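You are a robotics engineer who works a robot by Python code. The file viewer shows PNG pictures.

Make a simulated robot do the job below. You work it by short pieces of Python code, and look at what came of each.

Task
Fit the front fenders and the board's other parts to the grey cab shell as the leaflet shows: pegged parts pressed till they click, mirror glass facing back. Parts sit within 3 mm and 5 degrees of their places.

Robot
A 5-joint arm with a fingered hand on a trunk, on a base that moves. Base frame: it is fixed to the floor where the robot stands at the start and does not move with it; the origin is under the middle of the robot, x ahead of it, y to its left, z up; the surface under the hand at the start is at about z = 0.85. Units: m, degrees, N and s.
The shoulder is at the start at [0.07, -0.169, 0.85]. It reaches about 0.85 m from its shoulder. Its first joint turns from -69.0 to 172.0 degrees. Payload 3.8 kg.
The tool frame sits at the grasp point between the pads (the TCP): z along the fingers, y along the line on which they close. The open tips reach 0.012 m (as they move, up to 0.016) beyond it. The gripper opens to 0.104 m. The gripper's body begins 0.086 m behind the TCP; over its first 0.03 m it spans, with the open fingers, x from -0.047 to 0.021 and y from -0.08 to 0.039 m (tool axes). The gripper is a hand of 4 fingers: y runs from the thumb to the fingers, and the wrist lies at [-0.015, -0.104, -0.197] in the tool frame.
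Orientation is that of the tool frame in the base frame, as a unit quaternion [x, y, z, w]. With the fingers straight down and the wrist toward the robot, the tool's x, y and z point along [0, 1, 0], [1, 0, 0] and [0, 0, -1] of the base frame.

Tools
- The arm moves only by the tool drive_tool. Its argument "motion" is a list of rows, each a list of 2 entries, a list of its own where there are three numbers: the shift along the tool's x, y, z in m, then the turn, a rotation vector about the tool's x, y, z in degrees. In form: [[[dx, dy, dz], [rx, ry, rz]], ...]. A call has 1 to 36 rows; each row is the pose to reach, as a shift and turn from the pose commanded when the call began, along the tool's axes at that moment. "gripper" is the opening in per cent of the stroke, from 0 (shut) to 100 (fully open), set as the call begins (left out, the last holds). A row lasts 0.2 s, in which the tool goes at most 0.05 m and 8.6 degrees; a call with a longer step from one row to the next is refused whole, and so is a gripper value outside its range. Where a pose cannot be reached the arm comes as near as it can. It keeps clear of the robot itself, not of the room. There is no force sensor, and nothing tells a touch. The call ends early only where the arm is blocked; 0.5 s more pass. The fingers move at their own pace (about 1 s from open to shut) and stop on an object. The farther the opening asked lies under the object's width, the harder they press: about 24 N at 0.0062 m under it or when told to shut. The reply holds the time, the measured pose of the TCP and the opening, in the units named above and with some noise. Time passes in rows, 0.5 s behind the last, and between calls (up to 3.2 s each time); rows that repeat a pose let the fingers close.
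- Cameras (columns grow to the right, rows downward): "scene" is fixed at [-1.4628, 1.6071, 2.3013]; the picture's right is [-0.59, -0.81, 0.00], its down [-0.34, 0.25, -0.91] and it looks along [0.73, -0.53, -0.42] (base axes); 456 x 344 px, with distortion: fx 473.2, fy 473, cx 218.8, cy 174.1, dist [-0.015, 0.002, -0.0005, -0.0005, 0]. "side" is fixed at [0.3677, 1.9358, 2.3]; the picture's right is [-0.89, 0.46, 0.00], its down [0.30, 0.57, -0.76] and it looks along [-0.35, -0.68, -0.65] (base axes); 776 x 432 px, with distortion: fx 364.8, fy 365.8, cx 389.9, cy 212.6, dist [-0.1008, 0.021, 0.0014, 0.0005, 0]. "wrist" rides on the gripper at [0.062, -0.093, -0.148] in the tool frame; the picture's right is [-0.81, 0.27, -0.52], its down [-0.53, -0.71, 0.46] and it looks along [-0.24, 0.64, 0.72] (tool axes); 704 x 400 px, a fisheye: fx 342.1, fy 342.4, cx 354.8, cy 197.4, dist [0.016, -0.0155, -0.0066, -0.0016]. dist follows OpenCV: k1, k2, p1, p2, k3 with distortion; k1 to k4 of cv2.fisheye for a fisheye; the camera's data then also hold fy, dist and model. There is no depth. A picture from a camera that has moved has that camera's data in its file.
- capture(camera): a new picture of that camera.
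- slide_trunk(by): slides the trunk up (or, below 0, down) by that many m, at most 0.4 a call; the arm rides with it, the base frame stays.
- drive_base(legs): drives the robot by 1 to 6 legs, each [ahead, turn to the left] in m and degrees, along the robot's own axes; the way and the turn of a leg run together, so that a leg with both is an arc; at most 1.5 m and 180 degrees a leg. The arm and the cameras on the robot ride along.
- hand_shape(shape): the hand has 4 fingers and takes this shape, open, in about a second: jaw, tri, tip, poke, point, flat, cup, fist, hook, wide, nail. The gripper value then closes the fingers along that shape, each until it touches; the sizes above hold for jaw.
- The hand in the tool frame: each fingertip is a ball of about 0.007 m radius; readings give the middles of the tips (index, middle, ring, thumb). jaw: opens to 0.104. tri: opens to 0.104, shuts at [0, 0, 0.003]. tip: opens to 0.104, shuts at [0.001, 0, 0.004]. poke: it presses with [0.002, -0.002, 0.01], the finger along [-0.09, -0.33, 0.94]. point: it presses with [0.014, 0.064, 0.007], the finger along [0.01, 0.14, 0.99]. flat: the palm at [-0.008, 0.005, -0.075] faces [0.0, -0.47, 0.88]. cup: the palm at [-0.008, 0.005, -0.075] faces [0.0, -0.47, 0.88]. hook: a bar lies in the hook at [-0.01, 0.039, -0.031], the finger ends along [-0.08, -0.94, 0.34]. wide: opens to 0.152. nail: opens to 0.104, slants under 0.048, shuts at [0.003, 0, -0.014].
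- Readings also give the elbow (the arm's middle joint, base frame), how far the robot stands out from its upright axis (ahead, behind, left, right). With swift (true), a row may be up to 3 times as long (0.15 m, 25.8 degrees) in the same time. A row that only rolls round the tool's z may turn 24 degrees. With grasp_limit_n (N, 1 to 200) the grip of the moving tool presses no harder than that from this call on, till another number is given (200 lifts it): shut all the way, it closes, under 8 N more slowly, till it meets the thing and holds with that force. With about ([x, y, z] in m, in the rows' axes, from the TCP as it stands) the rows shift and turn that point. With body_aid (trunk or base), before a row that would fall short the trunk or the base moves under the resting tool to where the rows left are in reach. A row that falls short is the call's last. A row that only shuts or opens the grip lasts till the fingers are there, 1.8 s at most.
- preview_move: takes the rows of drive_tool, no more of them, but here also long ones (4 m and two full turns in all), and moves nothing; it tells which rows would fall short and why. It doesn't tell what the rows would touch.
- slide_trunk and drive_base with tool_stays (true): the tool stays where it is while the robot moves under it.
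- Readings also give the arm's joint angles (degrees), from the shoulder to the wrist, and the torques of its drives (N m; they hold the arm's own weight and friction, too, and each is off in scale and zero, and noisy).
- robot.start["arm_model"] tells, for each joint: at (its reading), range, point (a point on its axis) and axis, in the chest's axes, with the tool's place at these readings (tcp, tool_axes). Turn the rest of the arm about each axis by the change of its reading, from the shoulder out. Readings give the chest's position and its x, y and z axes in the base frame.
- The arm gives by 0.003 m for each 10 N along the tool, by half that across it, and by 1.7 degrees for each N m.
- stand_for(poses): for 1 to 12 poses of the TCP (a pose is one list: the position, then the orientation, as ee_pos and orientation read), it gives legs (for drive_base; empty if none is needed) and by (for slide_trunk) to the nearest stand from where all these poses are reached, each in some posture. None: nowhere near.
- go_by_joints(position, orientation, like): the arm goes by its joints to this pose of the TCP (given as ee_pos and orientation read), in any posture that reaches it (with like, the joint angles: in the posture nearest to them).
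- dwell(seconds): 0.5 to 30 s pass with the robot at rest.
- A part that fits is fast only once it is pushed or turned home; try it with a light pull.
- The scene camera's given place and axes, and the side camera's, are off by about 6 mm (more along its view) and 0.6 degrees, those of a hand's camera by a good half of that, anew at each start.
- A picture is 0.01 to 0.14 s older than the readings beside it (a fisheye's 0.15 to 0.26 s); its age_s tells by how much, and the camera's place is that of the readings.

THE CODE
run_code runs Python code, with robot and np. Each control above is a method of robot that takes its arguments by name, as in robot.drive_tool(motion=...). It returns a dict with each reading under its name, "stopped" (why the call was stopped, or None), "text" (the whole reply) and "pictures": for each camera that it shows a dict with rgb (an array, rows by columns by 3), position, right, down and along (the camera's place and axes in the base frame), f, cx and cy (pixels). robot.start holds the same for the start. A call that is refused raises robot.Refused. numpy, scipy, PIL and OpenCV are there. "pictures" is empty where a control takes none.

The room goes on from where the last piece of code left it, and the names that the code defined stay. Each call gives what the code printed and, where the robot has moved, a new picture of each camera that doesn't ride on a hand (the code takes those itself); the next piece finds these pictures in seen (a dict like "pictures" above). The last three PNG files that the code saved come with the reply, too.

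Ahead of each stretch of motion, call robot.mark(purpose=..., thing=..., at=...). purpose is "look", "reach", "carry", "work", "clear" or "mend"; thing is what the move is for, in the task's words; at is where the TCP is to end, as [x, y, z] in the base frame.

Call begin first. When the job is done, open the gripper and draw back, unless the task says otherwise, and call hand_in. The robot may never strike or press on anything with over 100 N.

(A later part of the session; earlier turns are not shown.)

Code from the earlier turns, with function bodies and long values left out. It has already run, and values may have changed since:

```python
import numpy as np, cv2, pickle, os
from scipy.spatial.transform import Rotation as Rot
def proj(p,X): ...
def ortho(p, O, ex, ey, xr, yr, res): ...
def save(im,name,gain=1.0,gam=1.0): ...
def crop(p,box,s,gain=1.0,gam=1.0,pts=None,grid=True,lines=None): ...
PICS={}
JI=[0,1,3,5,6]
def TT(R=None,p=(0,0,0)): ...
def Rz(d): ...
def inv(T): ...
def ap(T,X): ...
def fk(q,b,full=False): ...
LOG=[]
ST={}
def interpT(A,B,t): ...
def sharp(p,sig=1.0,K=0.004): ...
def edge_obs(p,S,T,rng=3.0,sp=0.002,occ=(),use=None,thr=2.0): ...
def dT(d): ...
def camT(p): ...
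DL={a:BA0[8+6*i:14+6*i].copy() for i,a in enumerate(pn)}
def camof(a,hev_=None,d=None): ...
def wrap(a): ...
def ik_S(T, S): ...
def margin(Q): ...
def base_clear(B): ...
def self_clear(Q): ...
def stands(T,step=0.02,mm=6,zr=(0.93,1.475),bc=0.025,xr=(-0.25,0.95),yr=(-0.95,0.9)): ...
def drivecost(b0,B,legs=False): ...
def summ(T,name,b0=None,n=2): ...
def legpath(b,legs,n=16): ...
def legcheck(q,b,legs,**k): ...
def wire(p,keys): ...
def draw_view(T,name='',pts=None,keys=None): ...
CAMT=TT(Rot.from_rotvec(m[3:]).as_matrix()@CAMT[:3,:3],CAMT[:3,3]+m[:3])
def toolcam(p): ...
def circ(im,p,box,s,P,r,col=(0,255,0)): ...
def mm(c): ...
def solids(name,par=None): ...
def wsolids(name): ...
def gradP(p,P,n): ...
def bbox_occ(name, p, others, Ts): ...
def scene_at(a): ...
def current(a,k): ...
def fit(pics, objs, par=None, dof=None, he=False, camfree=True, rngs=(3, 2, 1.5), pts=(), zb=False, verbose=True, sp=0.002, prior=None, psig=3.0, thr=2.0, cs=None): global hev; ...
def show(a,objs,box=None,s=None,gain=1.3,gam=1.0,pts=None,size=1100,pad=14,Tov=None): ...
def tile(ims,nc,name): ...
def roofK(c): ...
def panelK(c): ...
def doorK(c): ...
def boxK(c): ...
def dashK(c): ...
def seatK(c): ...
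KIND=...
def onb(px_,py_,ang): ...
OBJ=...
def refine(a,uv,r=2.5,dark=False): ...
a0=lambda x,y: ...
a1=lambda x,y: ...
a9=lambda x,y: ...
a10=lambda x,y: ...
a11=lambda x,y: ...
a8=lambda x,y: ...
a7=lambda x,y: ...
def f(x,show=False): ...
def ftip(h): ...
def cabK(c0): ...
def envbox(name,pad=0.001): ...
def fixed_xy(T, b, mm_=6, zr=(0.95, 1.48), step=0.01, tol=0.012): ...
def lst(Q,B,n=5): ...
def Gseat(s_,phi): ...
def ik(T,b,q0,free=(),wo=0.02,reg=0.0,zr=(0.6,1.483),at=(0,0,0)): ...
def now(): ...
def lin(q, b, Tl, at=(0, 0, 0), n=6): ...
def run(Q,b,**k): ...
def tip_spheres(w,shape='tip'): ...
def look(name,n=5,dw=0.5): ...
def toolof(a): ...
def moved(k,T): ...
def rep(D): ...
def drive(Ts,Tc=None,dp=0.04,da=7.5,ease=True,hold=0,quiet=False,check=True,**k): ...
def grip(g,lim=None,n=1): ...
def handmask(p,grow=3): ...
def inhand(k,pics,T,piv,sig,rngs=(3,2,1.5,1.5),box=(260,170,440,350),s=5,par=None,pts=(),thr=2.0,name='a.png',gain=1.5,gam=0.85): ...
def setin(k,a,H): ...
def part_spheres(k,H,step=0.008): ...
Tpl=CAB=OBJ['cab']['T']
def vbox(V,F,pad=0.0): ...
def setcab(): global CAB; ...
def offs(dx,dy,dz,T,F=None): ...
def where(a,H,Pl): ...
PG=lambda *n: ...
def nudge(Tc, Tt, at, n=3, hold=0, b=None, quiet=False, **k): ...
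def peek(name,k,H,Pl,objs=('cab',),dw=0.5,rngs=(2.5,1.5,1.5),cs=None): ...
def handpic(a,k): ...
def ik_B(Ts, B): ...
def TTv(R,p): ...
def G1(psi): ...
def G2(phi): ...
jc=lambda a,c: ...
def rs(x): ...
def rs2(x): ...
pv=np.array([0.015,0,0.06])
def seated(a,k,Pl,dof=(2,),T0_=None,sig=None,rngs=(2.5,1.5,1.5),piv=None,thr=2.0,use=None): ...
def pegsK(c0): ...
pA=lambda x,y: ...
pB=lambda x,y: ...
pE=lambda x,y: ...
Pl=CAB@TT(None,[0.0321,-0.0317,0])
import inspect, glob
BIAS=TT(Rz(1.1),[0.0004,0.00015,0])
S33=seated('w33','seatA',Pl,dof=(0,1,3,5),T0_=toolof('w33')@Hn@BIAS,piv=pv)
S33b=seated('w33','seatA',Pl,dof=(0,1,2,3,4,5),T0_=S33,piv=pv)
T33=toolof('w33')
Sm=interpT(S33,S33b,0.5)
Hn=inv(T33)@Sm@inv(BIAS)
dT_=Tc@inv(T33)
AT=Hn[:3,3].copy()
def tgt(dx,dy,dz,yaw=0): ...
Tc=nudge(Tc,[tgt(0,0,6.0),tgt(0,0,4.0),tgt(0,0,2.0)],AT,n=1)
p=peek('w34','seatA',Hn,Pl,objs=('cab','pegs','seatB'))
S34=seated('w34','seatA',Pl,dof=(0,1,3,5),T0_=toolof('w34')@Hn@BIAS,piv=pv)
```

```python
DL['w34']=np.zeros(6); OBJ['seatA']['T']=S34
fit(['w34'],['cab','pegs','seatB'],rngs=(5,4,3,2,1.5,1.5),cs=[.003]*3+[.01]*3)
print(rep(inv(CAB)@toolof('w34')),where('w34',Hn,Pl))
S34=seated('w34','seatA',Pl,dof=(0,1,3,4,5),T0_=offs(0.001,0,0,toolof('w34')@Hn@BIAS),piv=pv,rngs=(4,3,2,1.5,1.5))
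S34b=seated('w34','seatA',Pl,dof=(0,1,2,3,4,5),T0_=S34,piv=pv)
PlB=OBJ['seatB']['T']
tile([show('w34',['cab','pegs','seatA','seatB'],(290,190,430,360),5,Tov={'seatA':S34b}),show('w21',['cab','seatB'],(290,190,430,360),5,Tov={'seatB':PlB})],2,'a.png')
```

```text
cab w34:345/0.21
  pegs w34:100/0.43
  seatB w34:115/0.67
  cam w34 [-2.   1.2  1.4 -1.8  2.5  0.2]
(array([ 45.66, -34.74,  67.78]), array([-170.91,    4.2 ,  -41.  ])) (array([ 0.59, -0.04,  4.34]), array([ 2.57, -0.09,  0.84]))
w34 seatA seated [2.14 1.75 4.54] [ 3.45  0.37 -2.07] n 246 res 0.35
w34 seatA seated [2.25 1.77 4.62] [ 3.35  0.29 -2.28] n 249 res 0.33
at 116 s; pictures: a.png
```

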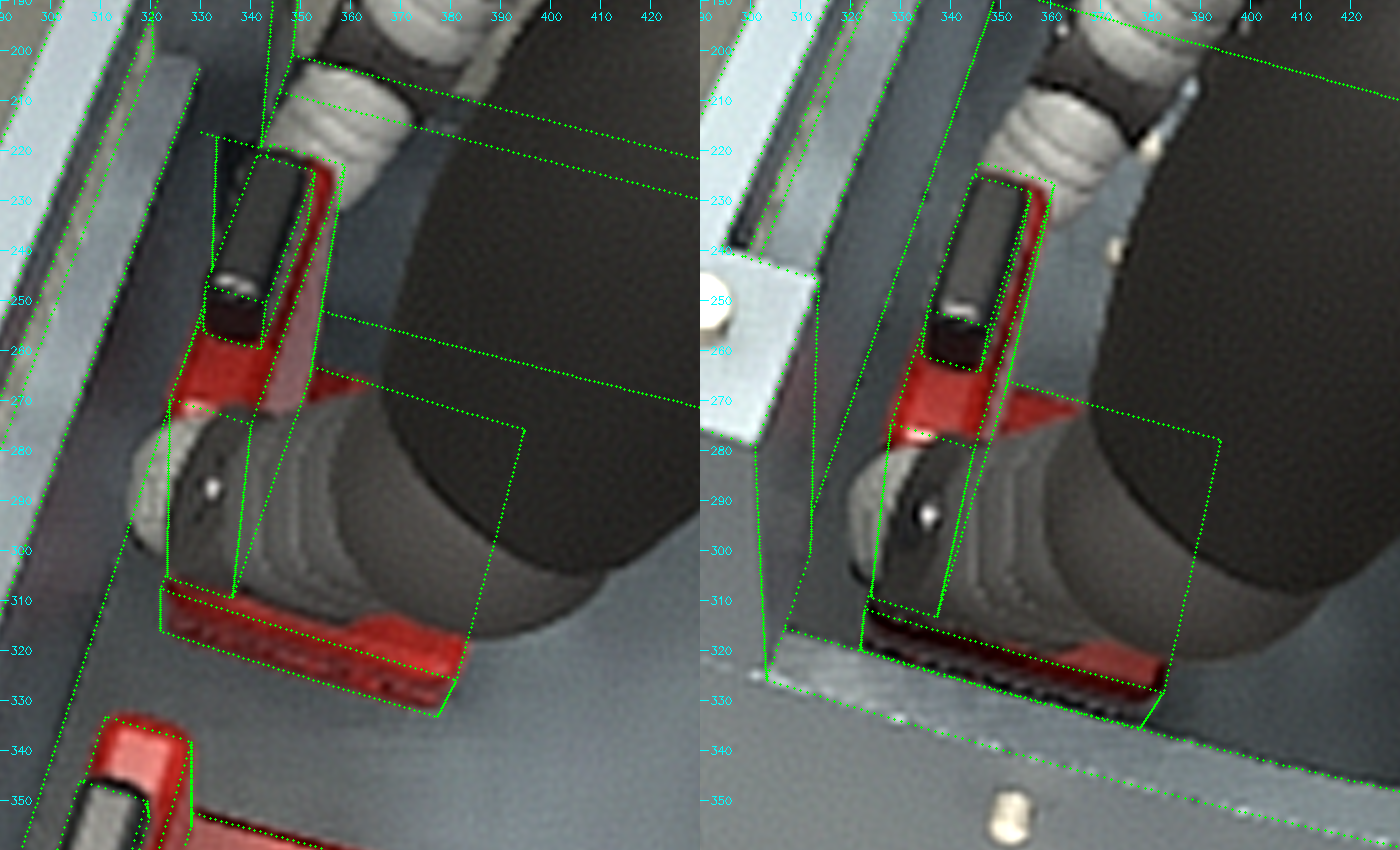

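```python
def seated2(a,k,Pl,T0_,dof=(0,1,3,4,5),piv=None,n=10,sig=None,spread=(1.5,1.5,1.5,2,2,3),rngs=(3.5,2.5,1.5,1.5),thr=2.0,use=None,top=3,seed=0):
    import io,contextlib
    rs=np.random.RandomState(seed); out=[]; pvv=np.zeros(3) if piv is None else np.array(piv)
    for i in range(n):
        d=np.zeros(6)
        if i: d[list(dof)]=(rs.randn(6)*np.array(spread)*np.r_[[1e-3]*3,[np.pi/180]*3])[list(dof)]
        Ti=T0_@TT(None,pvv)@dT(d)@TT(None,-pvv)
        with contextlib.redirect_stdout(io.StringIO()): S=seated(a,k,Pl,dof=dof,T0_=Ti,piv=piv,rngs=rngs,sig=sig or [.004,.004,.004,.1,.1,.1],thr=thr,use=use)
        out.append((score(a,k,S,thr,use),S))
    out.sort(key=lambda t:-t[0])
    for sc,S in out[:top]: print('  ',a,k,'score %.1f'%sc,*rep(inv(Pl)@S))
    return out[0][1]
def score(a,k,S,thr=2.0,use=None):
    c=camof(a); Ts=scene_at(a); Ts[k]=S; So=solids(k); o=edge_obs(c,So,S,1.5,0.001,bbox_occ(k,c,Ts,Ts),use,thr)
    if len(o['t'])==0: return 0
    V=np.concatenate(So); t=o['t'][:,None]; P=ap(S,V[o['I']]*(1-t)+V[o['J']]*t); r=((proj(c,P)-o['uv'])*o['n']).sum(1)
    return float((o['w']*np.exp(-(r/0.7)**2/2)).sum())
for a in ('w30','w31','w32','w33','w34'):
    fit([a],['cab','pegs','seatB'],rngs=(4,3,2,1.5,1.5),cs=[.003]*3+[.01]*3,verbose=False)
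    print(a,'tool',(ap(inv(CAB),toolof(a)[:3,3])*1000).round(1))
    globals()['F'+a]=seated2(a,'seatA',Pl,toolof(a)@Hn@BIAS,piv=pv)
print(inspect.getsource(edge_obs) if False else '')
tile([show(a,['seatA'],(300,200,410,350),4.5,Tov={'seatA':globals()['F'+a]}) for a in ('w30','w31','w32','w33','w34')],3,'a.png')
```

```text
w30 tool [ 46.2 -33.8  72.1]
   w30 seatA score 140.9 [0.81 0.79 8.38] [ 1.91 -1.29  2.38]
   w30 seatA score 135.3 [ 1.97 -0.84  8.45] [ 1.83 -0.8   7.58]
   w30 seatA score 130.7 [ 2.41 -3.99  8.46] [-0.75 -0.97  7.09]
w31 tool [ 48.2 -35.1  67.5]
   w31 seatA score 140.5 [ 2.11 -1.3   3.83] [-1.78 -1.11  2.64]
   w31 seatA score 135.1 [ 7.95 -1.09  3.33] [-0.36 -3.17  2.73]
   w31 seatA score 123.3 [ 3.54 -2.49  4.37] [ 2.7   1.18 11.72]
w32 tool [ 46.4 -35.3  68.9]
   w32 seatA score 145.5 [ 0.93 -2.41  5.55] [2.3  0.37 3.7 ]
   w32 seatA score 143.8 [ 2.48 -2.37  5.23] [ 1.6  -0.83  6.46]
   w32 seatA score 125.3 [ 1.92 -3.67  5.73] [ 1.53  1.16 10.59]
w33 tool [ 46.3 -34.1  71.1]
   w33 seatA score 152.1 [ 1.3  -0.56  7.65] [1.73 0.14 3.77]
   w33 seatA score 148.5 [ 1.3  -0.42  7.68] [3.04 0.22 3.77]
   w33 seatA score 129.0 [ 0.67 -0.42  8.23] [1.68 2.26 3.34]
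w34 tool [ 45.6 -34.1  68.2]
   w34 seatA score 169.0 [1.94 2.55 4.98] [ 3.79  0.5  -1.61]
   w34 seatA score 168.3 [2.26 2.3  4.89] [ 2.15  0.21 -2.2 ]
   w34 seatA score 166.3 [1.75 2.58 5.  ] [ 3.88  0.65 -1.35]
at 116 s; pictures: a.png
```

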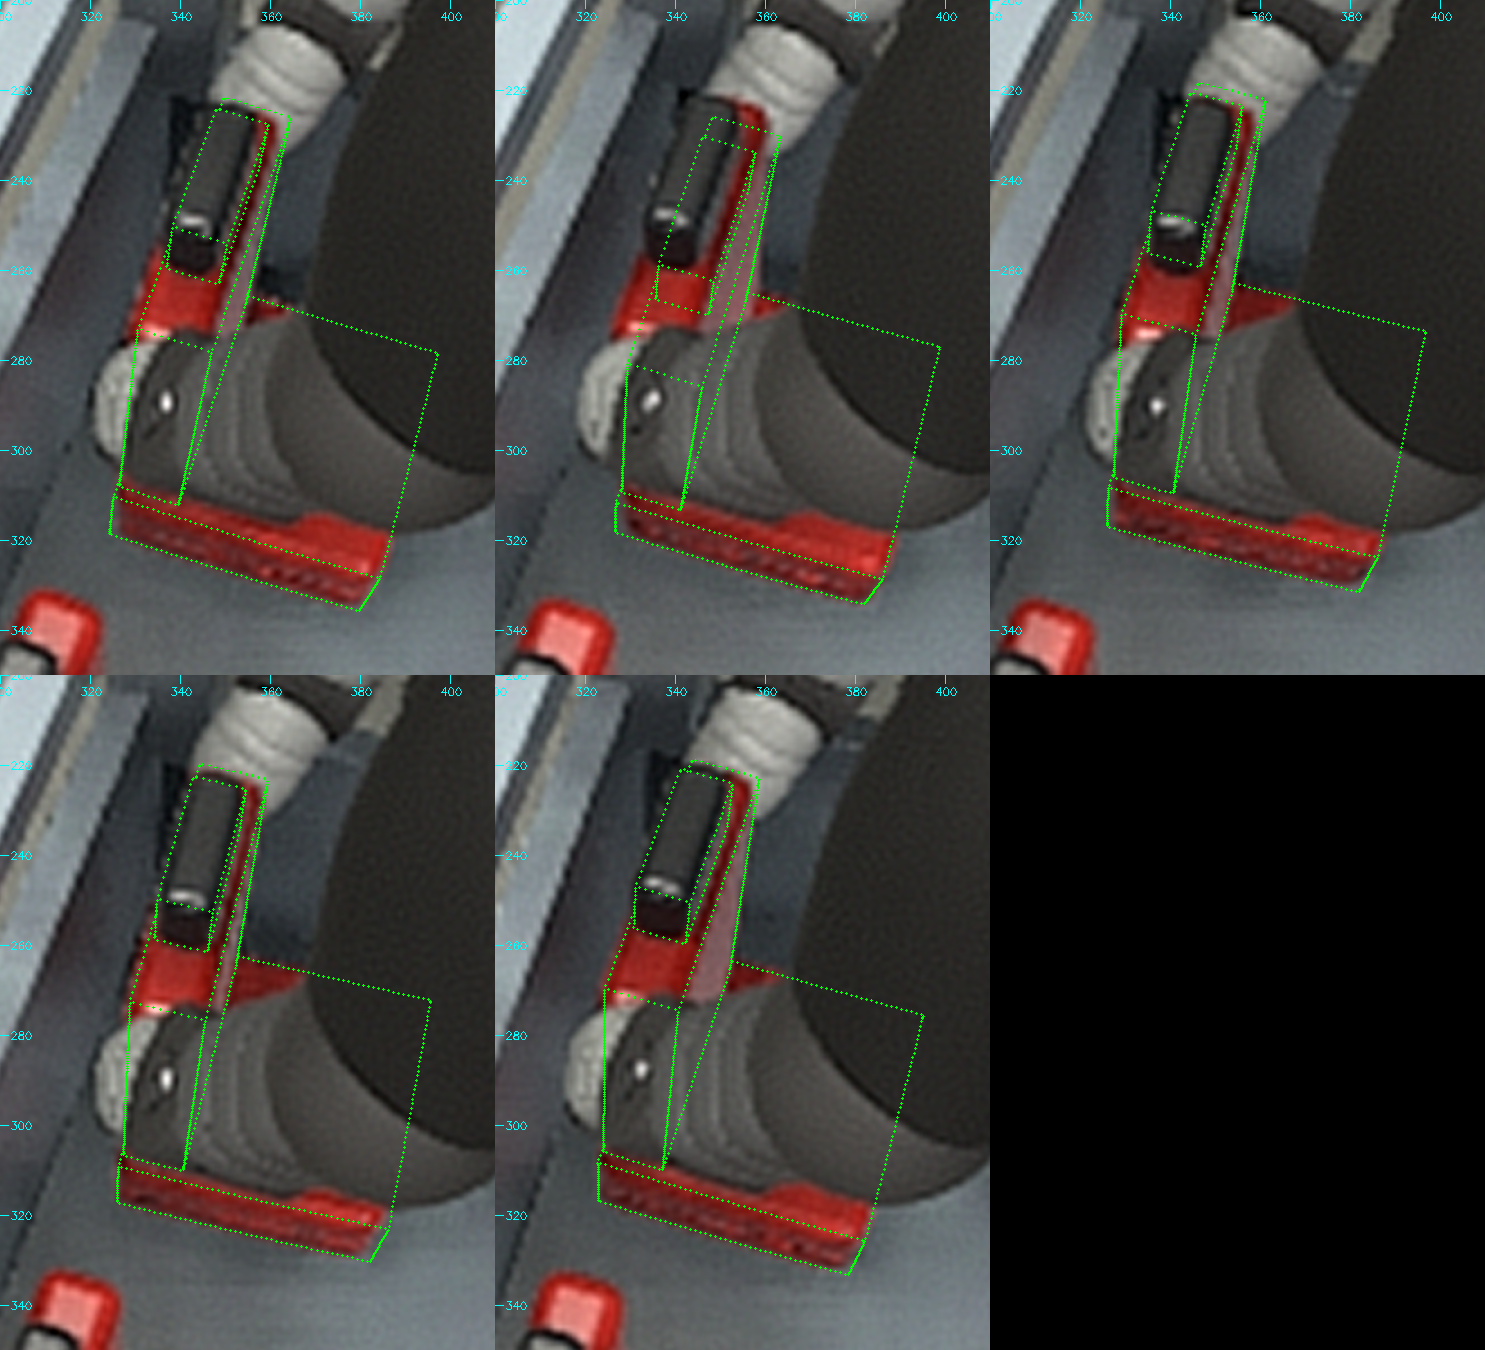

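```python
print(KIND['pegs'][1])
ims=[]
for a in ('w16','w17','w19','w22'):
    c=camof(a); P=ap(CAB,[[0.0321,-0.0317,0.003]]); u=proj(c,P)[0]; print(a,u)
    bx_=(int(u[0]-30),int(u[1]-30),int(u[0]+30),int(u[1]+30))
    ims.append(show(a,['pegs'],bx_,8))
for a in ('w16','w17'):
    ims.append(show(a,['seatB'],(310,280,400,350),5.3,Tov={'seatB':toolof(a)@inv(toolof('w19'))@offs(0,0,0.0007,PlB)}))
tile(ims,3,'a.png')
```

```text
{'r': 2.05, 'h': 4.3, 'ch': 0.3, 'trx': np.float64(62.98805922470469), 'tfx': np.float64(-61.85327253250573), 'tfy': np.float64(69.92212328559387), 'sx': np.float64(32.122368273353175), 'so': np.float64(42.472519160395244), 'si': np.float64(20.77027481664024), 'mx': np.float64(-62.87653976258829), 'mo': np.float64(96.91136383612408), 'mi': np.float64(85.24555451028239), 'dx': np.float64(-44.33958961418532), 'dl': np.float64(40.06262568942458), 'dr': np.float64(-23.68780372024804), 'py': np.float64(47.88270145208714), 'pz': np.float64(38.99496939612521), 'gy': np.float64(22.026174967756397), 'gz': np.float64(-17.411216237772276), 'hi': np.float64(48.07378722377596), 'ho': np.float64(64.13542323655253), 'hz': np.float64(-17.27414780221718), 'by': np.float64(49.89878329150643), 'bz': np.float64(-51.31039684029387), 'd1x': np.float64(-37.137634467144785), 'd1z': np.float64(28.88758614241694), 'd2x': np.float64(28.108404584674812), 'd2z': np.float64(39.22220463434474), 'f1x': np.float64(-20.84667267259212), 'f1z': np.float64(-6.164396950586115), 'f2x': np.float64(23.179578509488646), 'f2z': np.float64(-1.4362101805048566), 'try': np.float64(66.87906519718379)}
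w16 [376.1217 312.6052]
w17 [373.9306 238.0016]
w19 [377.7212 228.5745]
w22 [327.6229 297.2646]
at 116 s; pictures: a.png
```

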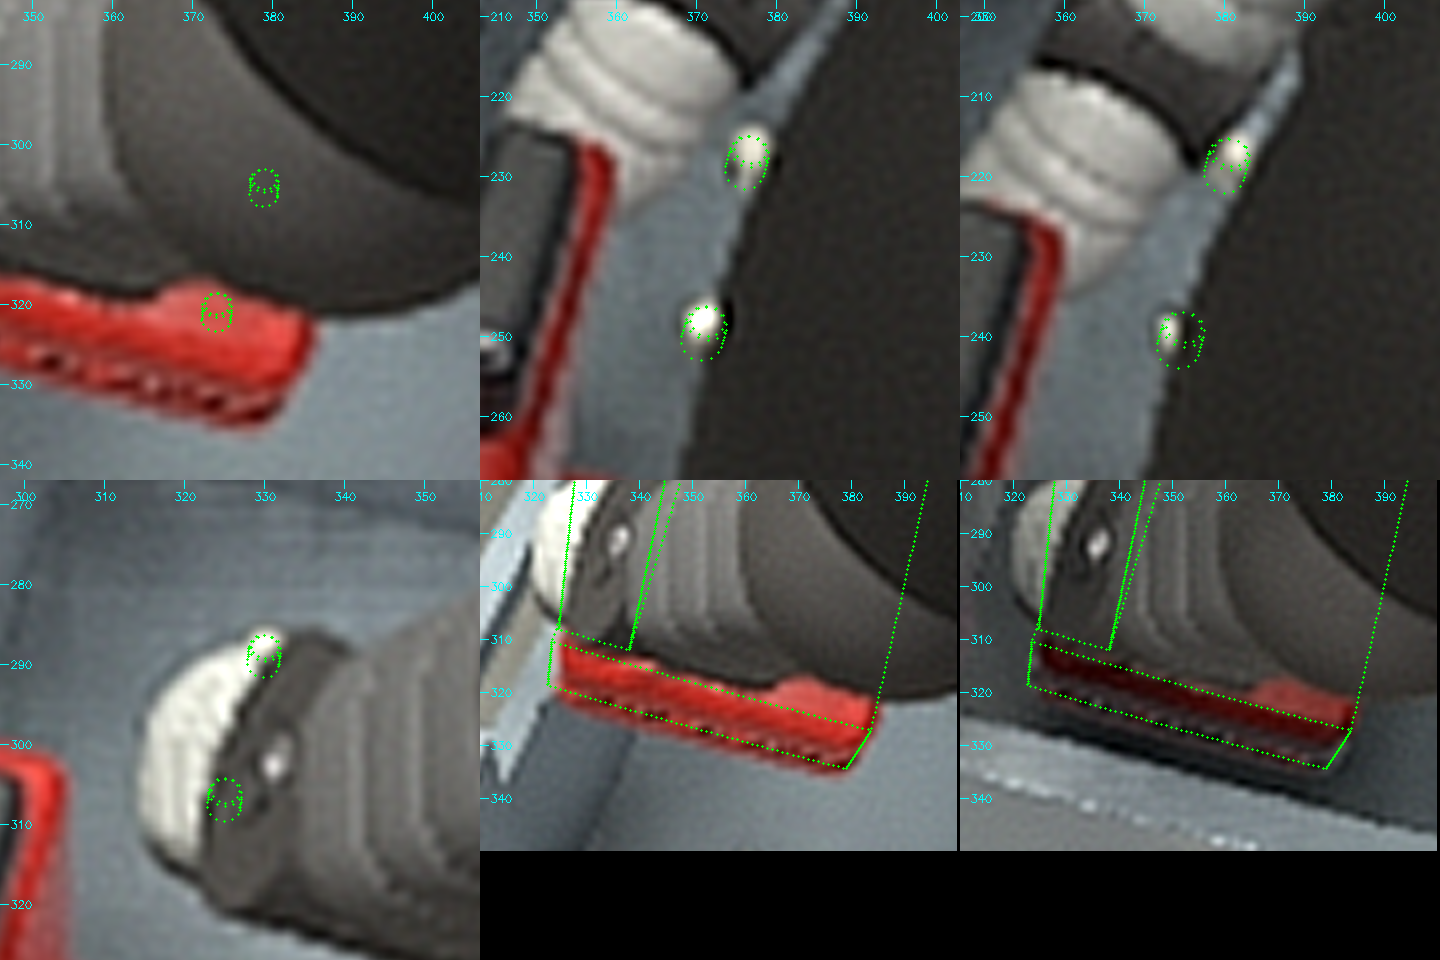

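```python
for a in ('w17','w18','w19','w20','w21'):
    DL[a]=np.zeros(6); fit([a],['cab','pegs'],rngs=(4,3,2,1.5,1.5),cs=[.002]*3+[.004]*3,verbose=False); print(a,*rep(inv(CAB)@toolof(a)))
zB={'w18':0.002,'w19':0.0007,'w21':0.0}
for a in zB:
    Htrue=inv(toolof(a))@offs(0,0,zB[a],PlB); print('truth from',a)
    for b_ in ('w16','w17'):
        sc=PICS[b_]['scene']['seatB']
        S=seated2(b_,'seatB',toolof(b_)@Htrue,toolof(b_)@Htrue,piv=pv,top=1,n=5) if current(b_,'seatB') else None
        if S is None:
            PICS[b_]['scene']['seatB']=(OBJ['seatB']['ver'],sc[1]); S=seated2(b_,'seatB',toolof(b_)@Htrue,toolof(b_)@Htrue,piv=pv,top=1,n=5); PICS[b_]['scene']['seatB']=sc
tile([crop(sharp(camof(a)),(310,295,395,345),5.5,1.5,0.8) for a in ('w16','w17','w18','w19','w20','w21','w30','w33','w34')],3,'a.png')
```

```text
w17 [45.52 28.76 73.99] [175.41  -3.78  39.76]
w18 [45.73 28.51 63.79] [-175.04    2.95  -39.48]
w19 [45.41 29.31 62.31] [-174.8     2.81  -39.67]
w20 [45.23 29.27 61.48] [-174.64    2.75  -39.85]
w21 [45.34 29.   63.19] [-175.09    2.87  -39.41]
truth from w18
   w16 seatB score 169.4 [0.43 0.66 0.11] [1.31 0.34 2.84]
   w17 seatB score 146.5 [0.17 0.2  0.1 ] [1.07 0.33 3.35]
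truth from w19
   w16 seatB score 171.6 [ 0.44  1.83 -0.  ] [ 1.24 -0.09  1.97]
   w17 seatB score 141.8 [ 1.15  0.12 -0.2 ] [-0.17 -0.8   1.5 ]
truth from w21
   w16 seatB score 169.1 [-0.12  0.6   0.2 ] [1.47 0.66 3.2 ]
   w17 seatB score 142.7 [ 0.61 -0.54 -0.09] [ 0.28 -0.33  1.95]
at 116 s; pictures: a.png
```

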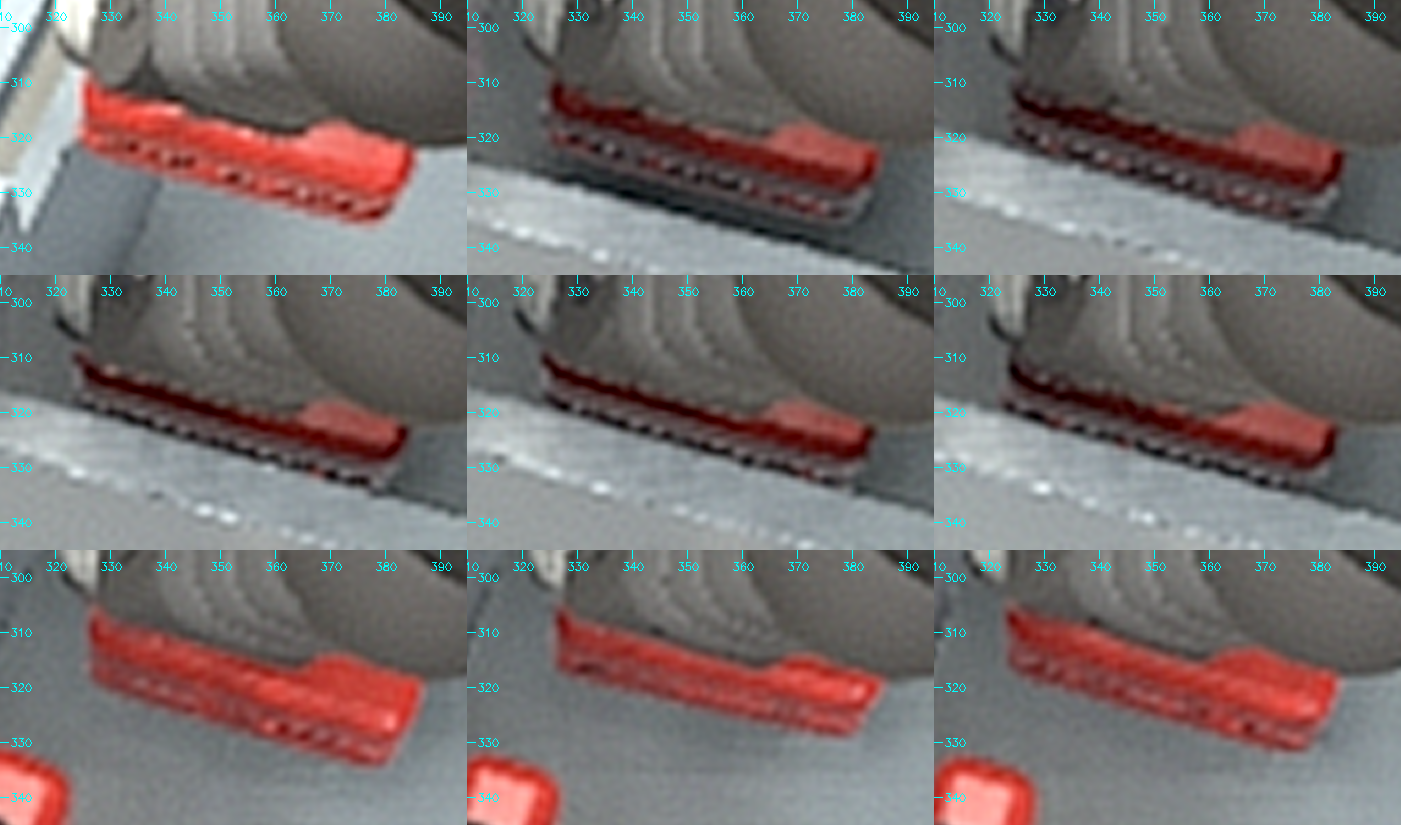

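```python
def orthoF(a,F,xr,yr,res=0.0001,gain=1.6,gam=0.8,step=5,fn=None,label=None,lines=None):
    c=sharp(camof(a)); im=ortho(c,F[:3,3],F[:3,0],F[:3,1],np.array(xr)/1000,np.array(yr)/1000,res)
    if fn: im=fn(im)
    im=(np.clip(im*gain/255,0,1)**gam*255).astype(np.uint8).copy(); s=0.001/res
    for x in range(int(np.ceil(xr[0]/step))*step,int(xr[1]),step):
        for y in range(int(np.ceil(yr[0]/step))*step,int(yr[1]),step): cv2.circle(im,(int(round((x-xr[0])*s)),int(round((yr[1]-y)*s))),1,(0,255,255),-1)
        if x%(2*step)==0: cv2.putText(im,str(x),(int((x-xr[0])*s)-8,12),0,0.38,(0,255,255),1)
    for y in range(int(np.ceil(yr[0]/step))*step,int(yr[1]),step):
        if y%(2*step)==0: cv2.putText(im,str(y),(2,int((yr[1]-y)*s)+4),0,0.38,(0,255,255),1)
    for L in lines or []:
        L=np.array(L,float); cv2.polylines(im,[(np.c_[(L[:,0]-xr[0])*s,(yr[1]-L[:,1])*s]*16).astype(np.int32)],False,(0,255,0),1,cv2.LINE_AA,4)
    cv2.putText(im,label or a,(40,30),0,0.6,(255,255,0),2); return im
ims=[]
for a,P_,z in (('w17',PlB,12.2),('w18',PlB,2),('w21',PlB,0),('w30',Pl,8.5),('w31',Pl,4.6),('w32',Pl,5.3),('w33',Pl,7.6),('w34',Pl,4.7)):
    ims.append(orthoF(a,P_@TT(None,[0,0,(z+14)/1000]),(-26,26),(8,28),0.00008,label=a))
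tile(ims,2,'a.png')
```

```text
at 116 s; pictures: a.png
```

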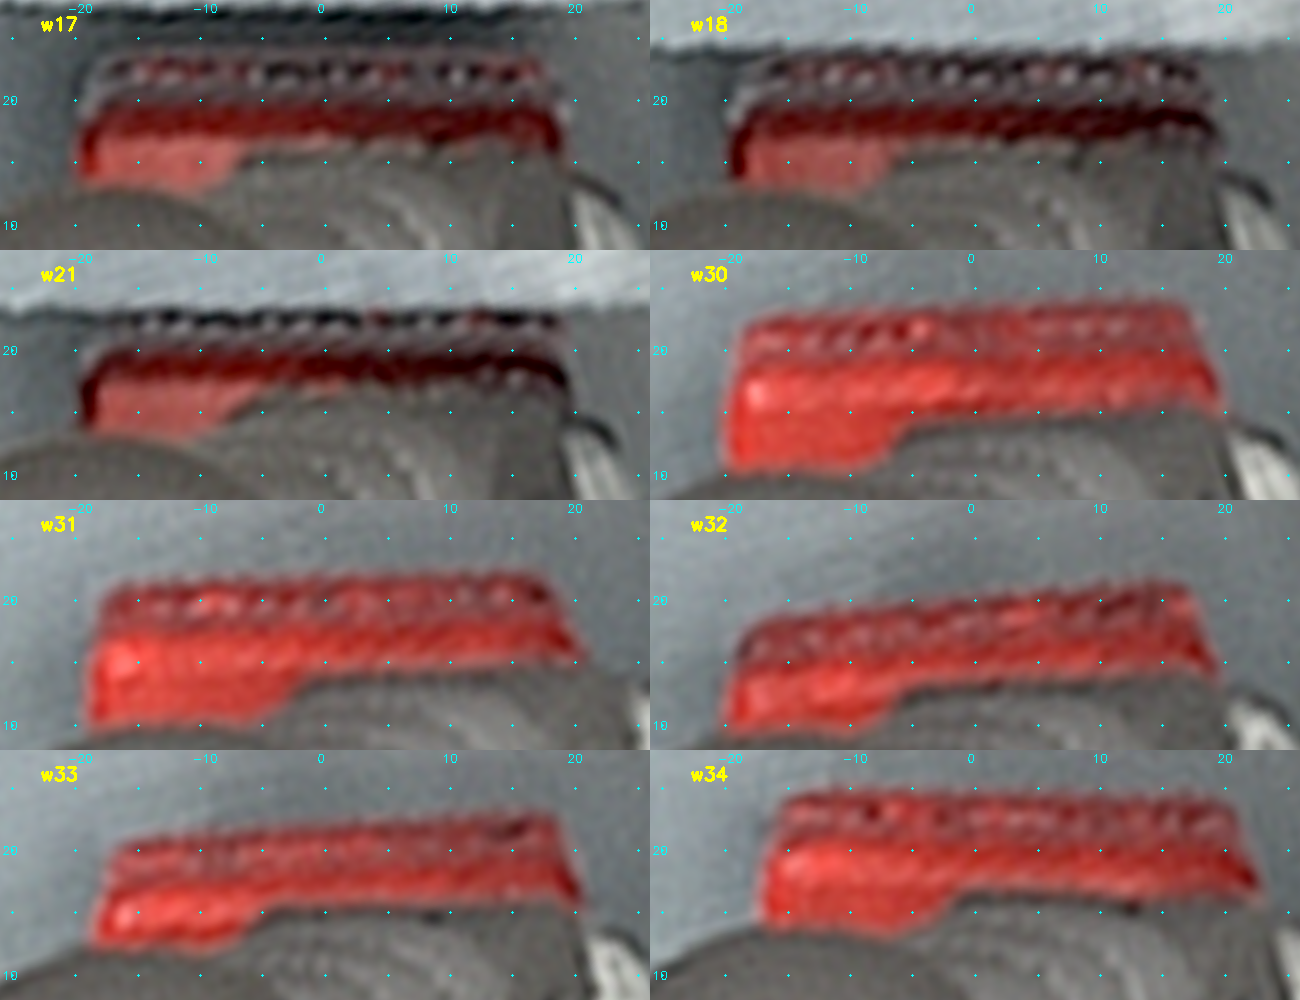

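```python
robot.mark(purpose='mend',thing='right seat',at=tgt(0,0,6)[:3,3].tolist())
Tc=nudge(Tc,[tgt(-0.5,0.5,6.3)],AT,n=1)
def camfit(a,objs=('cab','pegs'),cs=None,verbose=False):
    DL[a]=np.zeros(6); fit([a],list(objs),rngs=(4,3,2,1.5,1.5),cs=cs or [.002]*3+[.004]*3,verbose=verbose)
def peek2(name,k,H,Pl,objs=('cab','pegs'),dw=0.5,cs=None):
    p=look(name,dw=dw); p['skip']={k}; OBJ[k]['T']=(camT(p)@inv(CAMT))@H; p['scene'][k]=(OBJ[k].get('ver',0),OBJ[k]['T'].copy())
    camfit(name,objs,cs,True); OBJ[k]['T']=toolof(name)@H; print(name,'part off',*where(name,H,Pl),'tips',p['tips'][[0,-1]].tolist(),'tq',np.array(ST['r']['joint torques'])[JI]); return p
p=peek2('w35','seatA',Hn,Pl,objs=('cab','pegs','seatB'))
z_=where('w35',Hn,Pl)[0][2]
tile([orthoF(a,P_@TT(None,[0,0,(z+14)/1000]),(-26,26),(8,28),0.00006,label=a) for a,P_,z in (('w18',PlB,2),('w21',PlB,0),('w35',Pl,z_))],1,'a.png')
```

```text
nudge [(np.float64(0.04), np.float64(2.62))] t 116.1 None w 0.0311 tq [8.14 9.37 6.97 0.42 0.01] z 1.4384 []
  cab w35:349/0.21
  pegs w35:97/0.33
  seatB w35:118/0.51
  cam w35 [-0.2  0.1  0.3  0.6 -1.1 -0.3]
w35 part off [-1.54  0.25  5.95] [2.46 0.02 0.73] tips [[0.0017, 0.0218, 0.0037], [0.0019, -0.024, 0.0039]] tq [8.68 9.35 6.57 0.45 0.04]
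at 117 s; pictures: scene, side, a.png
```

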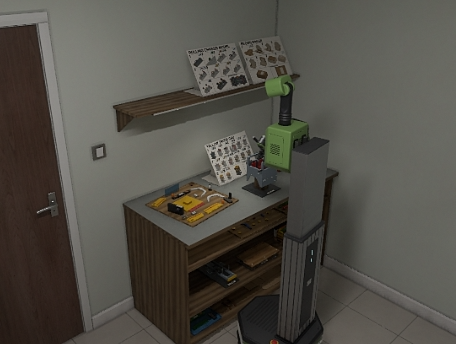

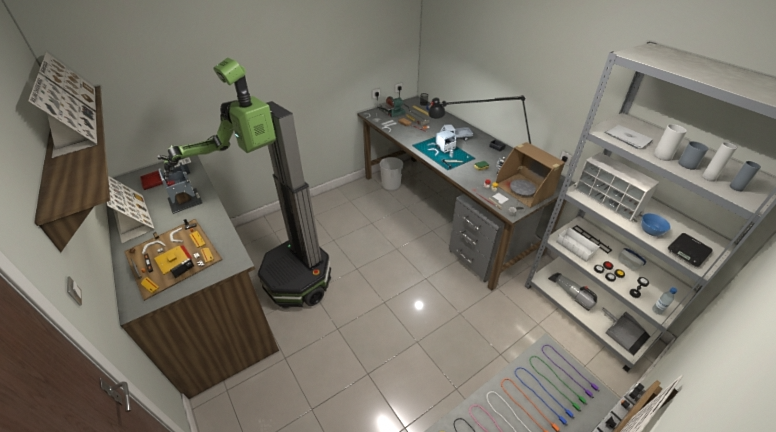

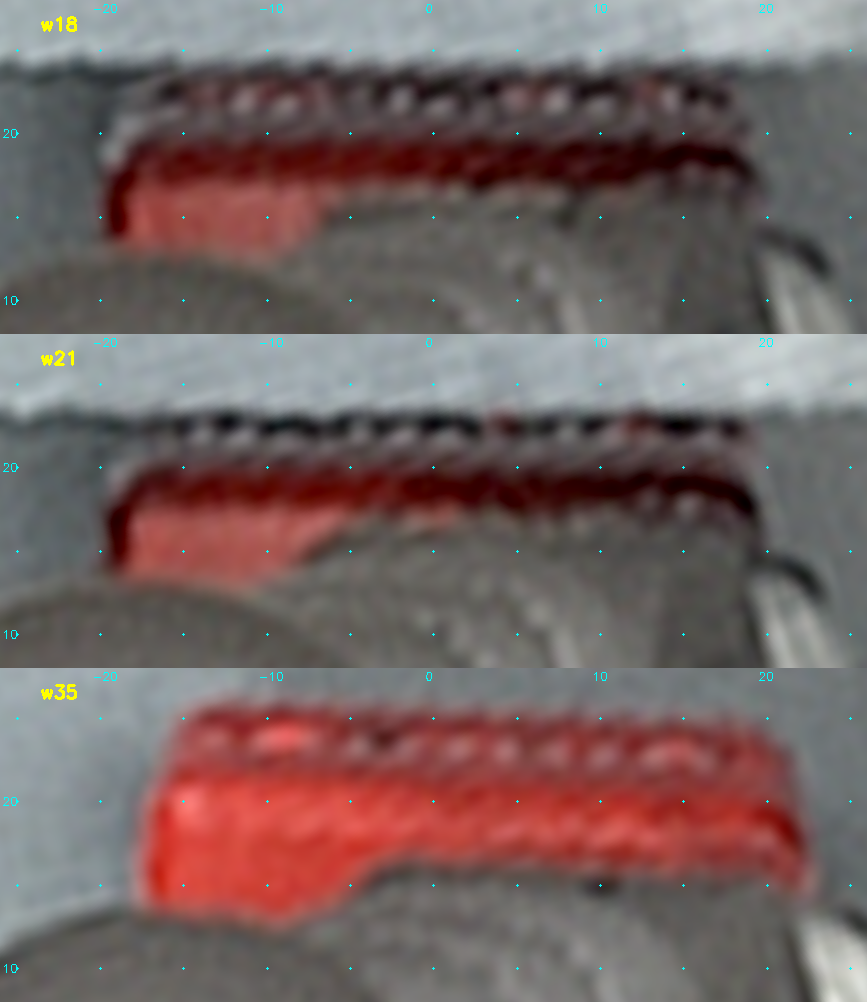

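```python
F35=seated2('w35','seatA',Pl,offs(0,0,0.001,Fw34),piv=pv)
F35b=seated2('w35','seatA',Pl,F35,dof=(0,1,2,3,4,5),piv=pv)
print('tips cab',(ap(inv(CAB)@toolof('w35'),p['tips'])*1000).round(1)[[0,3]])
for l in LOG[-14:]: print(l['t'],np.array(l['joint torques'])[JI],l['gripper_width'],(ap(inv(CAB),l['ee_pos'])*1000).round(1))
tile([show('w35',['cab','seatA','seatB'],(300,200,410,350),6,Tov={'seatA':F35b}),show('w34',['cab','seatA','seatB'],(300,200,410,350),6,Tov={'seatA':Fw34})],2,'a.png')
```

```text
w35 seatA score 178.4 [1.99 2.72 5.6 ] [ 0.17 -1.55 -2.83]
   w35 seatA score 176.6 [2.33 3.16 5.45] [ 4.07 -1.86 -2.91]
   w35 seatA score 142.3 [1.36 3.41 6.19] [ 4.24  0.96 -3.47]
   w35 seatA score 180.7 [2.13 2.14 3.45] [ 0.44 -1.52 -2.96]
   w35 seatA score 178.5 [2.03 2.22 3.67] [ 0.37 -1.3  -3.15]
   w35 seatA score 173.5 [2.06 0.41 6.06] [-4.65 -1.48 -4.  ]
tips cab [[ 46.1 -56.   65.1]
 [ 47.9 -10.4  68.7]]
104.2 [8.37 9.73 5.36 0.56 0.  ] 0.0299 [-14.5 798.4 209.7]
107.8 [ 8.92 10.07  5.94  0.43 -0.02] 0.0298 [ 24.  -33.9 210.9]
109.6 [7.37 9.94 6.78 0.51 0.09] 0.0298 [ 44.4 -33.3  72.3]
110.1 [ 7.72 10.69  6.63  0.5   0.1 ] 0.0298 [ 44.1 -33.4  72.5]
111.3 [ 3.03  6.52  3.88 -0.77 -0.21] 0.03 [ 46.7 -34.1  67.2]
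111.8 [ 2.49  6.83  3.53 -0.8  -0.21] 0.03 [ 46.8 -34.1  67.2]
112.5 [ 7.43  9.84  6.75  0.45 -0.03] 0.0299 [ 44.9 -36.1  68.2]
113.0 [7.82 9.69 6.28 0.67 0.03] 0.0309 [ 44.6 -35.7  68.6]
113.6 [ 8.49  9.27  6.82  0.39 -0.05] 0.0309 [ 45.3 -32.5  71.4]
114.1 [7.75 9.54 7.27 0.52 0.  ] 0.0311 [ 45.1 -32.6  71.1]
115.0 [ 5.21  8.79  5.27 -0.01 -0.02] 0.0312 [ 43.9 -32.9  68.8]
115.5 [ 5.77  8.46  5.52 -0.2  -0.05] 0.0312 [ 44.  -32.9  68.8]
116.1 [8.14 9.37 6.97 0.42 0.01] 0.0311 [ 42.2 -33.8  69.9]
116.6 [8.68 9.35 6.57 0.45 0.04] 0.0311 [ 42.4 -33.4  69.9]
at 117 s; pictures: a.png
```

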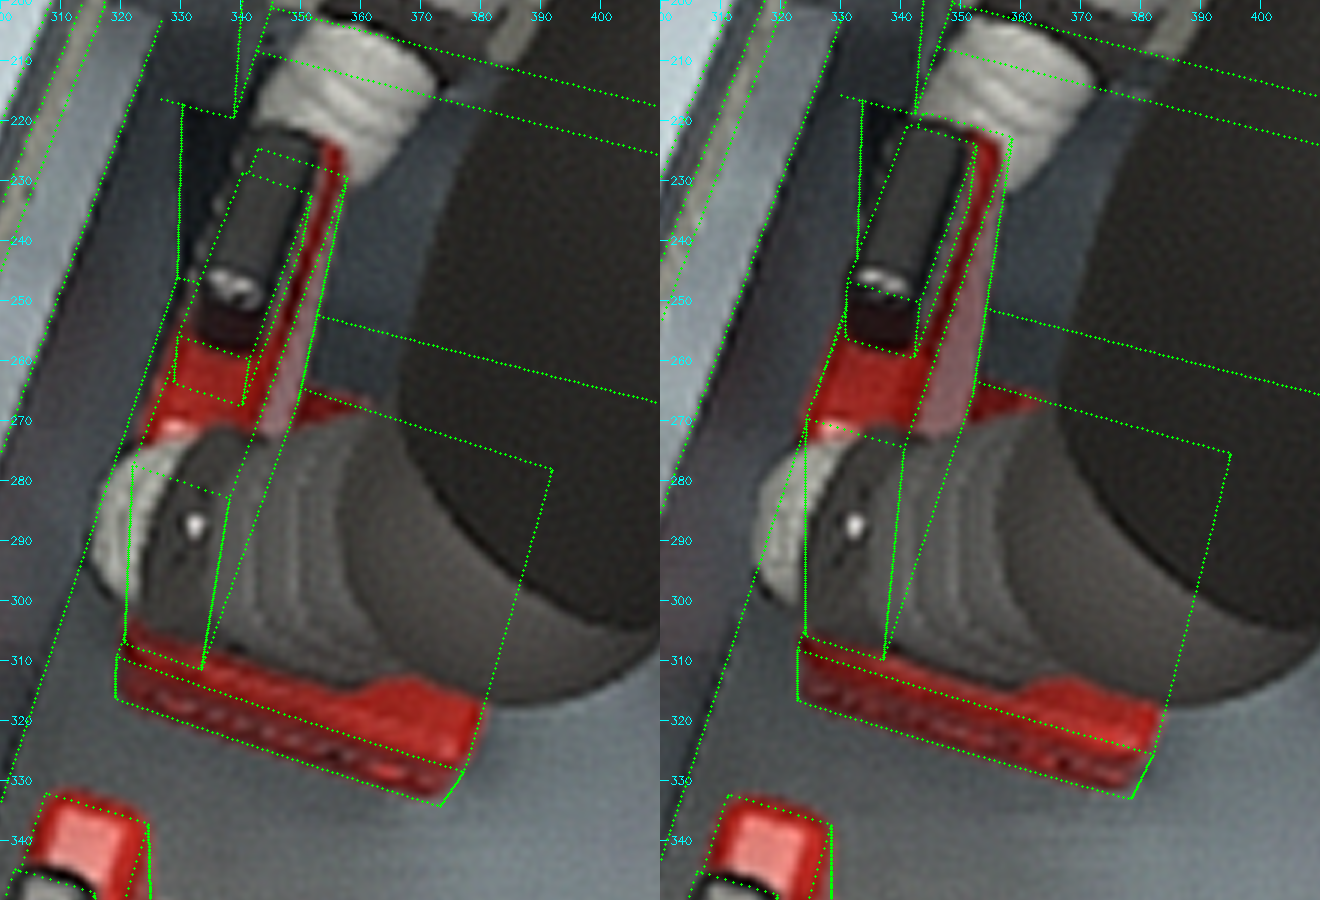

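```python
def poseoff(Pl,x,y,z,rx,ry,rz): return Pl@TT(Rot.from_rotvec(np.radians([rx,ry,rz])).as_matrix(),np.array([x,y,z])/1000)
T35=toolof('w35'); Sm=poseoff(Pl,2.3,1.2,5.6,3.8,-1.6,-1.7)
Hn=inv(T35)@Sm; dT_=Tc@inv(T35); AT=Hn[:3,3].copy()
q_,b_,d_,a_=ik(tgt(0,0,7),ST['bb'],ST['q'],at=AT); print(q_,d_,a_,rep(inv(Pl)@inv(dT_)@fk(q_,ST['bb'])@Hn))
Tq=inv(dT_)@fk(q_,ST['bb']); print('tips then',(ap(inv(CAB)@Tq,p['tips'])*1000).round(1)[[0,3]])
```

```text
[  5.9895  37.486  101.1653 -90.485  108.249 ] 0.03619935132411398 2.6976408484536605 (array([-0.02, -0.03,  7.02]), array([2.54, 0.01, 0.92]))
tips then [[ 46.6 -55.3  66.7]
 [ 46.2  -9.5  69.2]]
at 117 s; pictures: none, as the robot has not moved
```

```python
Tc=nudge(Tc,[offs(0,0,0.0015,Tc),tgt(0,0,7.3,-1)],AT,n=1)
p=peek2('w36','seatA',Hn,Pl,objs=('cab','pegs','seatB'))
z_=where('w36',Hn,Pl)[0][2]
tile([orthoF(a,P_@TT(None,[0,0,(z+14)/1000]),(-26,26),(8,28),0.00006,label=a) for a,P_,z in (('w17',PlB,12.2),('w21',PlB,0),('w36',Pl,z_))],1,'a.png')
```

```text
nudge [(np.float64(0.0), np.float64(0.07)), (np.float64(0.04), np.float64(3.02))] t 117.4 None w 0.0311 tq [ 8.07 10.18  6.57  0.58 -0.04] z 1.4385 []
  cab w36:363/0.21
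  pegs w36:99/0.34
  seatB w36:125/0.39
  cam w36 [ 0.3  0.6  0.6 -0.3 -0.4 -0.8]
w36 part off [ 0.56 -0.23  7.52] [ 2.69 -0.08  0.13] tips [[0.0017, 0.0218, 0.0037], [0.0019, -0.024, 0.0039]] tq [ 7.28 10.39  6.83  0.48  0.03]
at 118 s; pictures: scene, side, a.png
```

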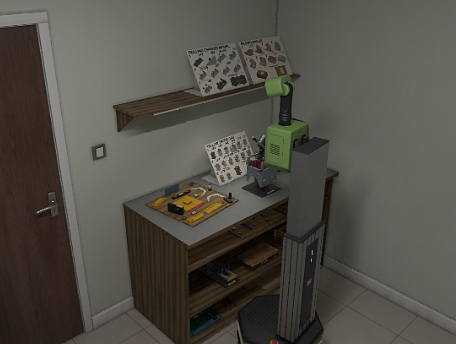

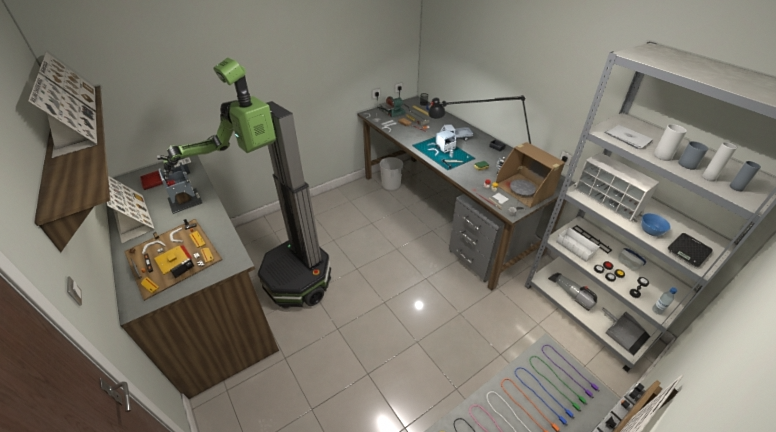

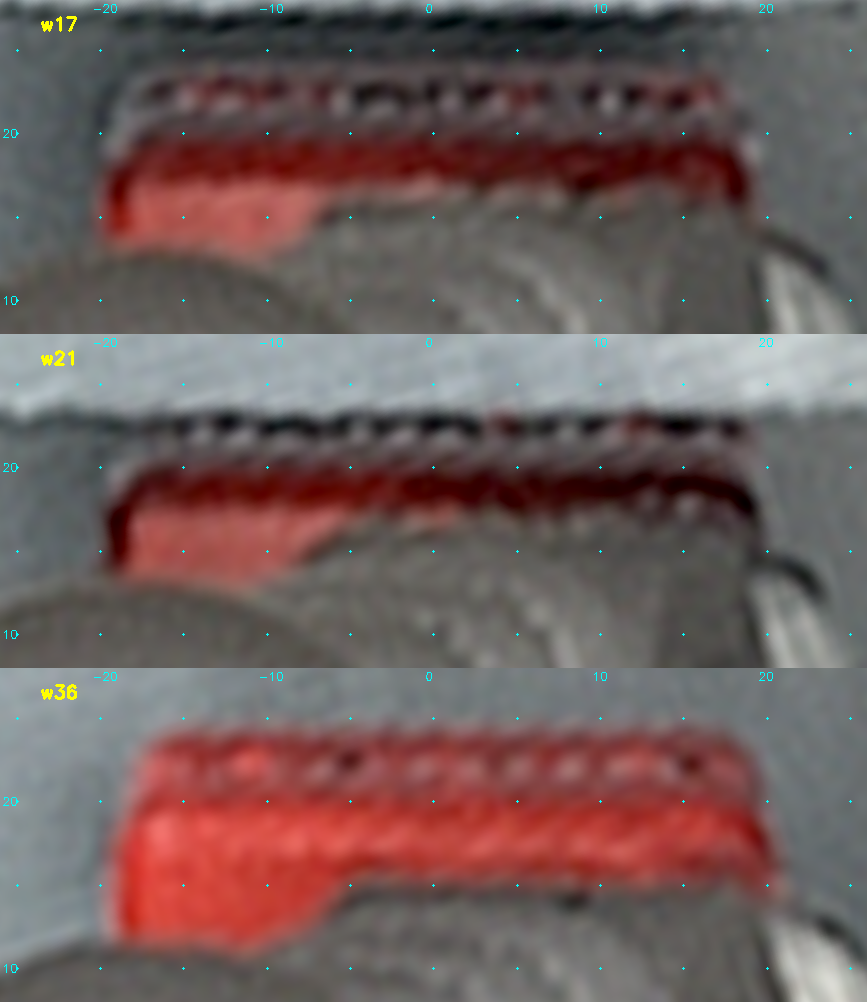

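```python
robot.mark(purpose='work',thing='right seat',at=tgt(0,0,0)[:3,3].tolist())
Tc=nudge(Tc,[tgt(-0.6,0.1,5.8,-1),tgt(-0.6,0.1,4.2,-1),tgt(-0.6,0.1,2.4,-1)],AT,n=1)
p=peek2('w37','seatA',Hn,Pl,objs=('cab','pegs','seatB'))
z_=where('w37',Hn,Pl)[0][2]
tile([orthoF(a,P_@TT(None,[0,0,(z+14)/1000]),(-26,26),(8,28),0.00006,label=a) for a,P_,z in (('w21',PlB,0),('w37',Pl,z_))],1,'a.png')
```

```text
nudge [(np.float64(0.04), np.float64(3.07)), (np.float64(0.04), np.float64(3.15)), (np.float64(0.04), np.float64(3.24))] t 118.6 None w 0.0312 tq [ 7.1   8.79  6.44  0.34 -0.04] z 1.4385 []
  cab w37:373/0.22
  pegs w37:100/0.45
  seatB w37:121/0.38
  cam w37 [-0.6 -0.   0.5  0.7 -2.3  1.6]
w37 part off [-1.19  0.22  4.28] [ 2.92 -0.11  0.22] tips [[0.0017, 0.0218, 0.0037], [0.0019, -0.024, 0.0039]] tq [ 6.61  9.29  5.83  0.23 -0.03]
at 119 s; pictures: scene, side, a.png
```

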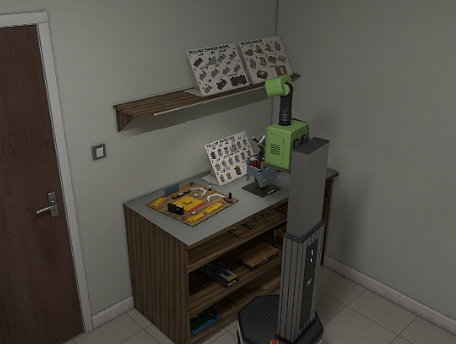

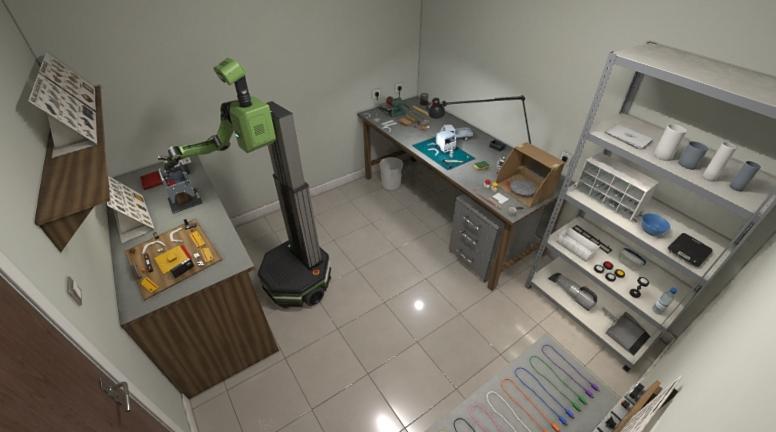

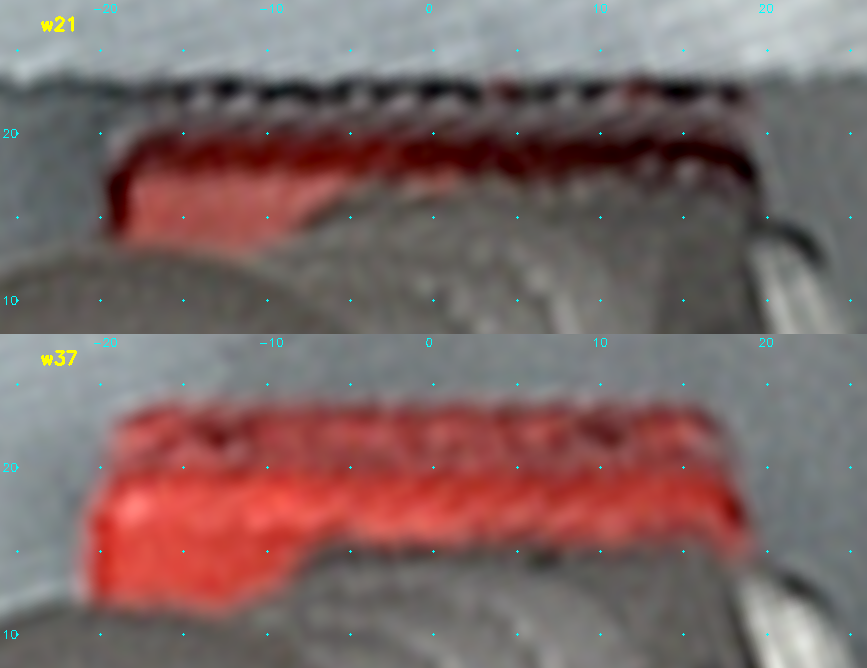

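```python
Tc=nudge(Tc,[tgt(-0.4,0.2,6.5,-1),tgt(0.4,0.45,6.8,-1),tgt(0.4,0.45,4.6,-1),tgt(0.4,0.45,2.4,-1)],AT,n=1)
p=peek2('w38','seatA',Hn,Pl,objs=('cab','pegs','seatB'))
z_=where('w38',Hn,Pl)[0][2]
tile([orthoF(a,P_@TT(None,[0,0,(z+14)/1000]),(-26,26),(8,28),0.00006,label=a) for a,P_,z in (('w21',PlB,0),('w38',Pl,z_))],1,'a.png')
```

```text
nudge [(np.float64(0.04), np.float64(3.06)), (np.float64(0.04), np.float64(3.11)), (np.float64(0.04), np.float64(3.21)), (np.float64(0.04), np.float64(3.32))] t 120.2 None w 0.0312 tq [ 6.34  8.36  5.5   0.12 -0.04] z 1.4386 []
  cab w38:364/0.21
  pegs w38:98/0.47
  seatB w38:127/0.71
  cam w38 [-1.7  1.1  0.9 -1.5  0.4 -1.4]
w38 part off [0.96 0.83 4.53] [ 3.01 -0.09  0.27] tips [[0.0017, 0.0218, 0.0037], [0.0019, -0.024, 0.0039]] tq [ 6.09  9.03  5.52  0.11 -0.08]
at 121 s; pictures: scene, side, a.png
```

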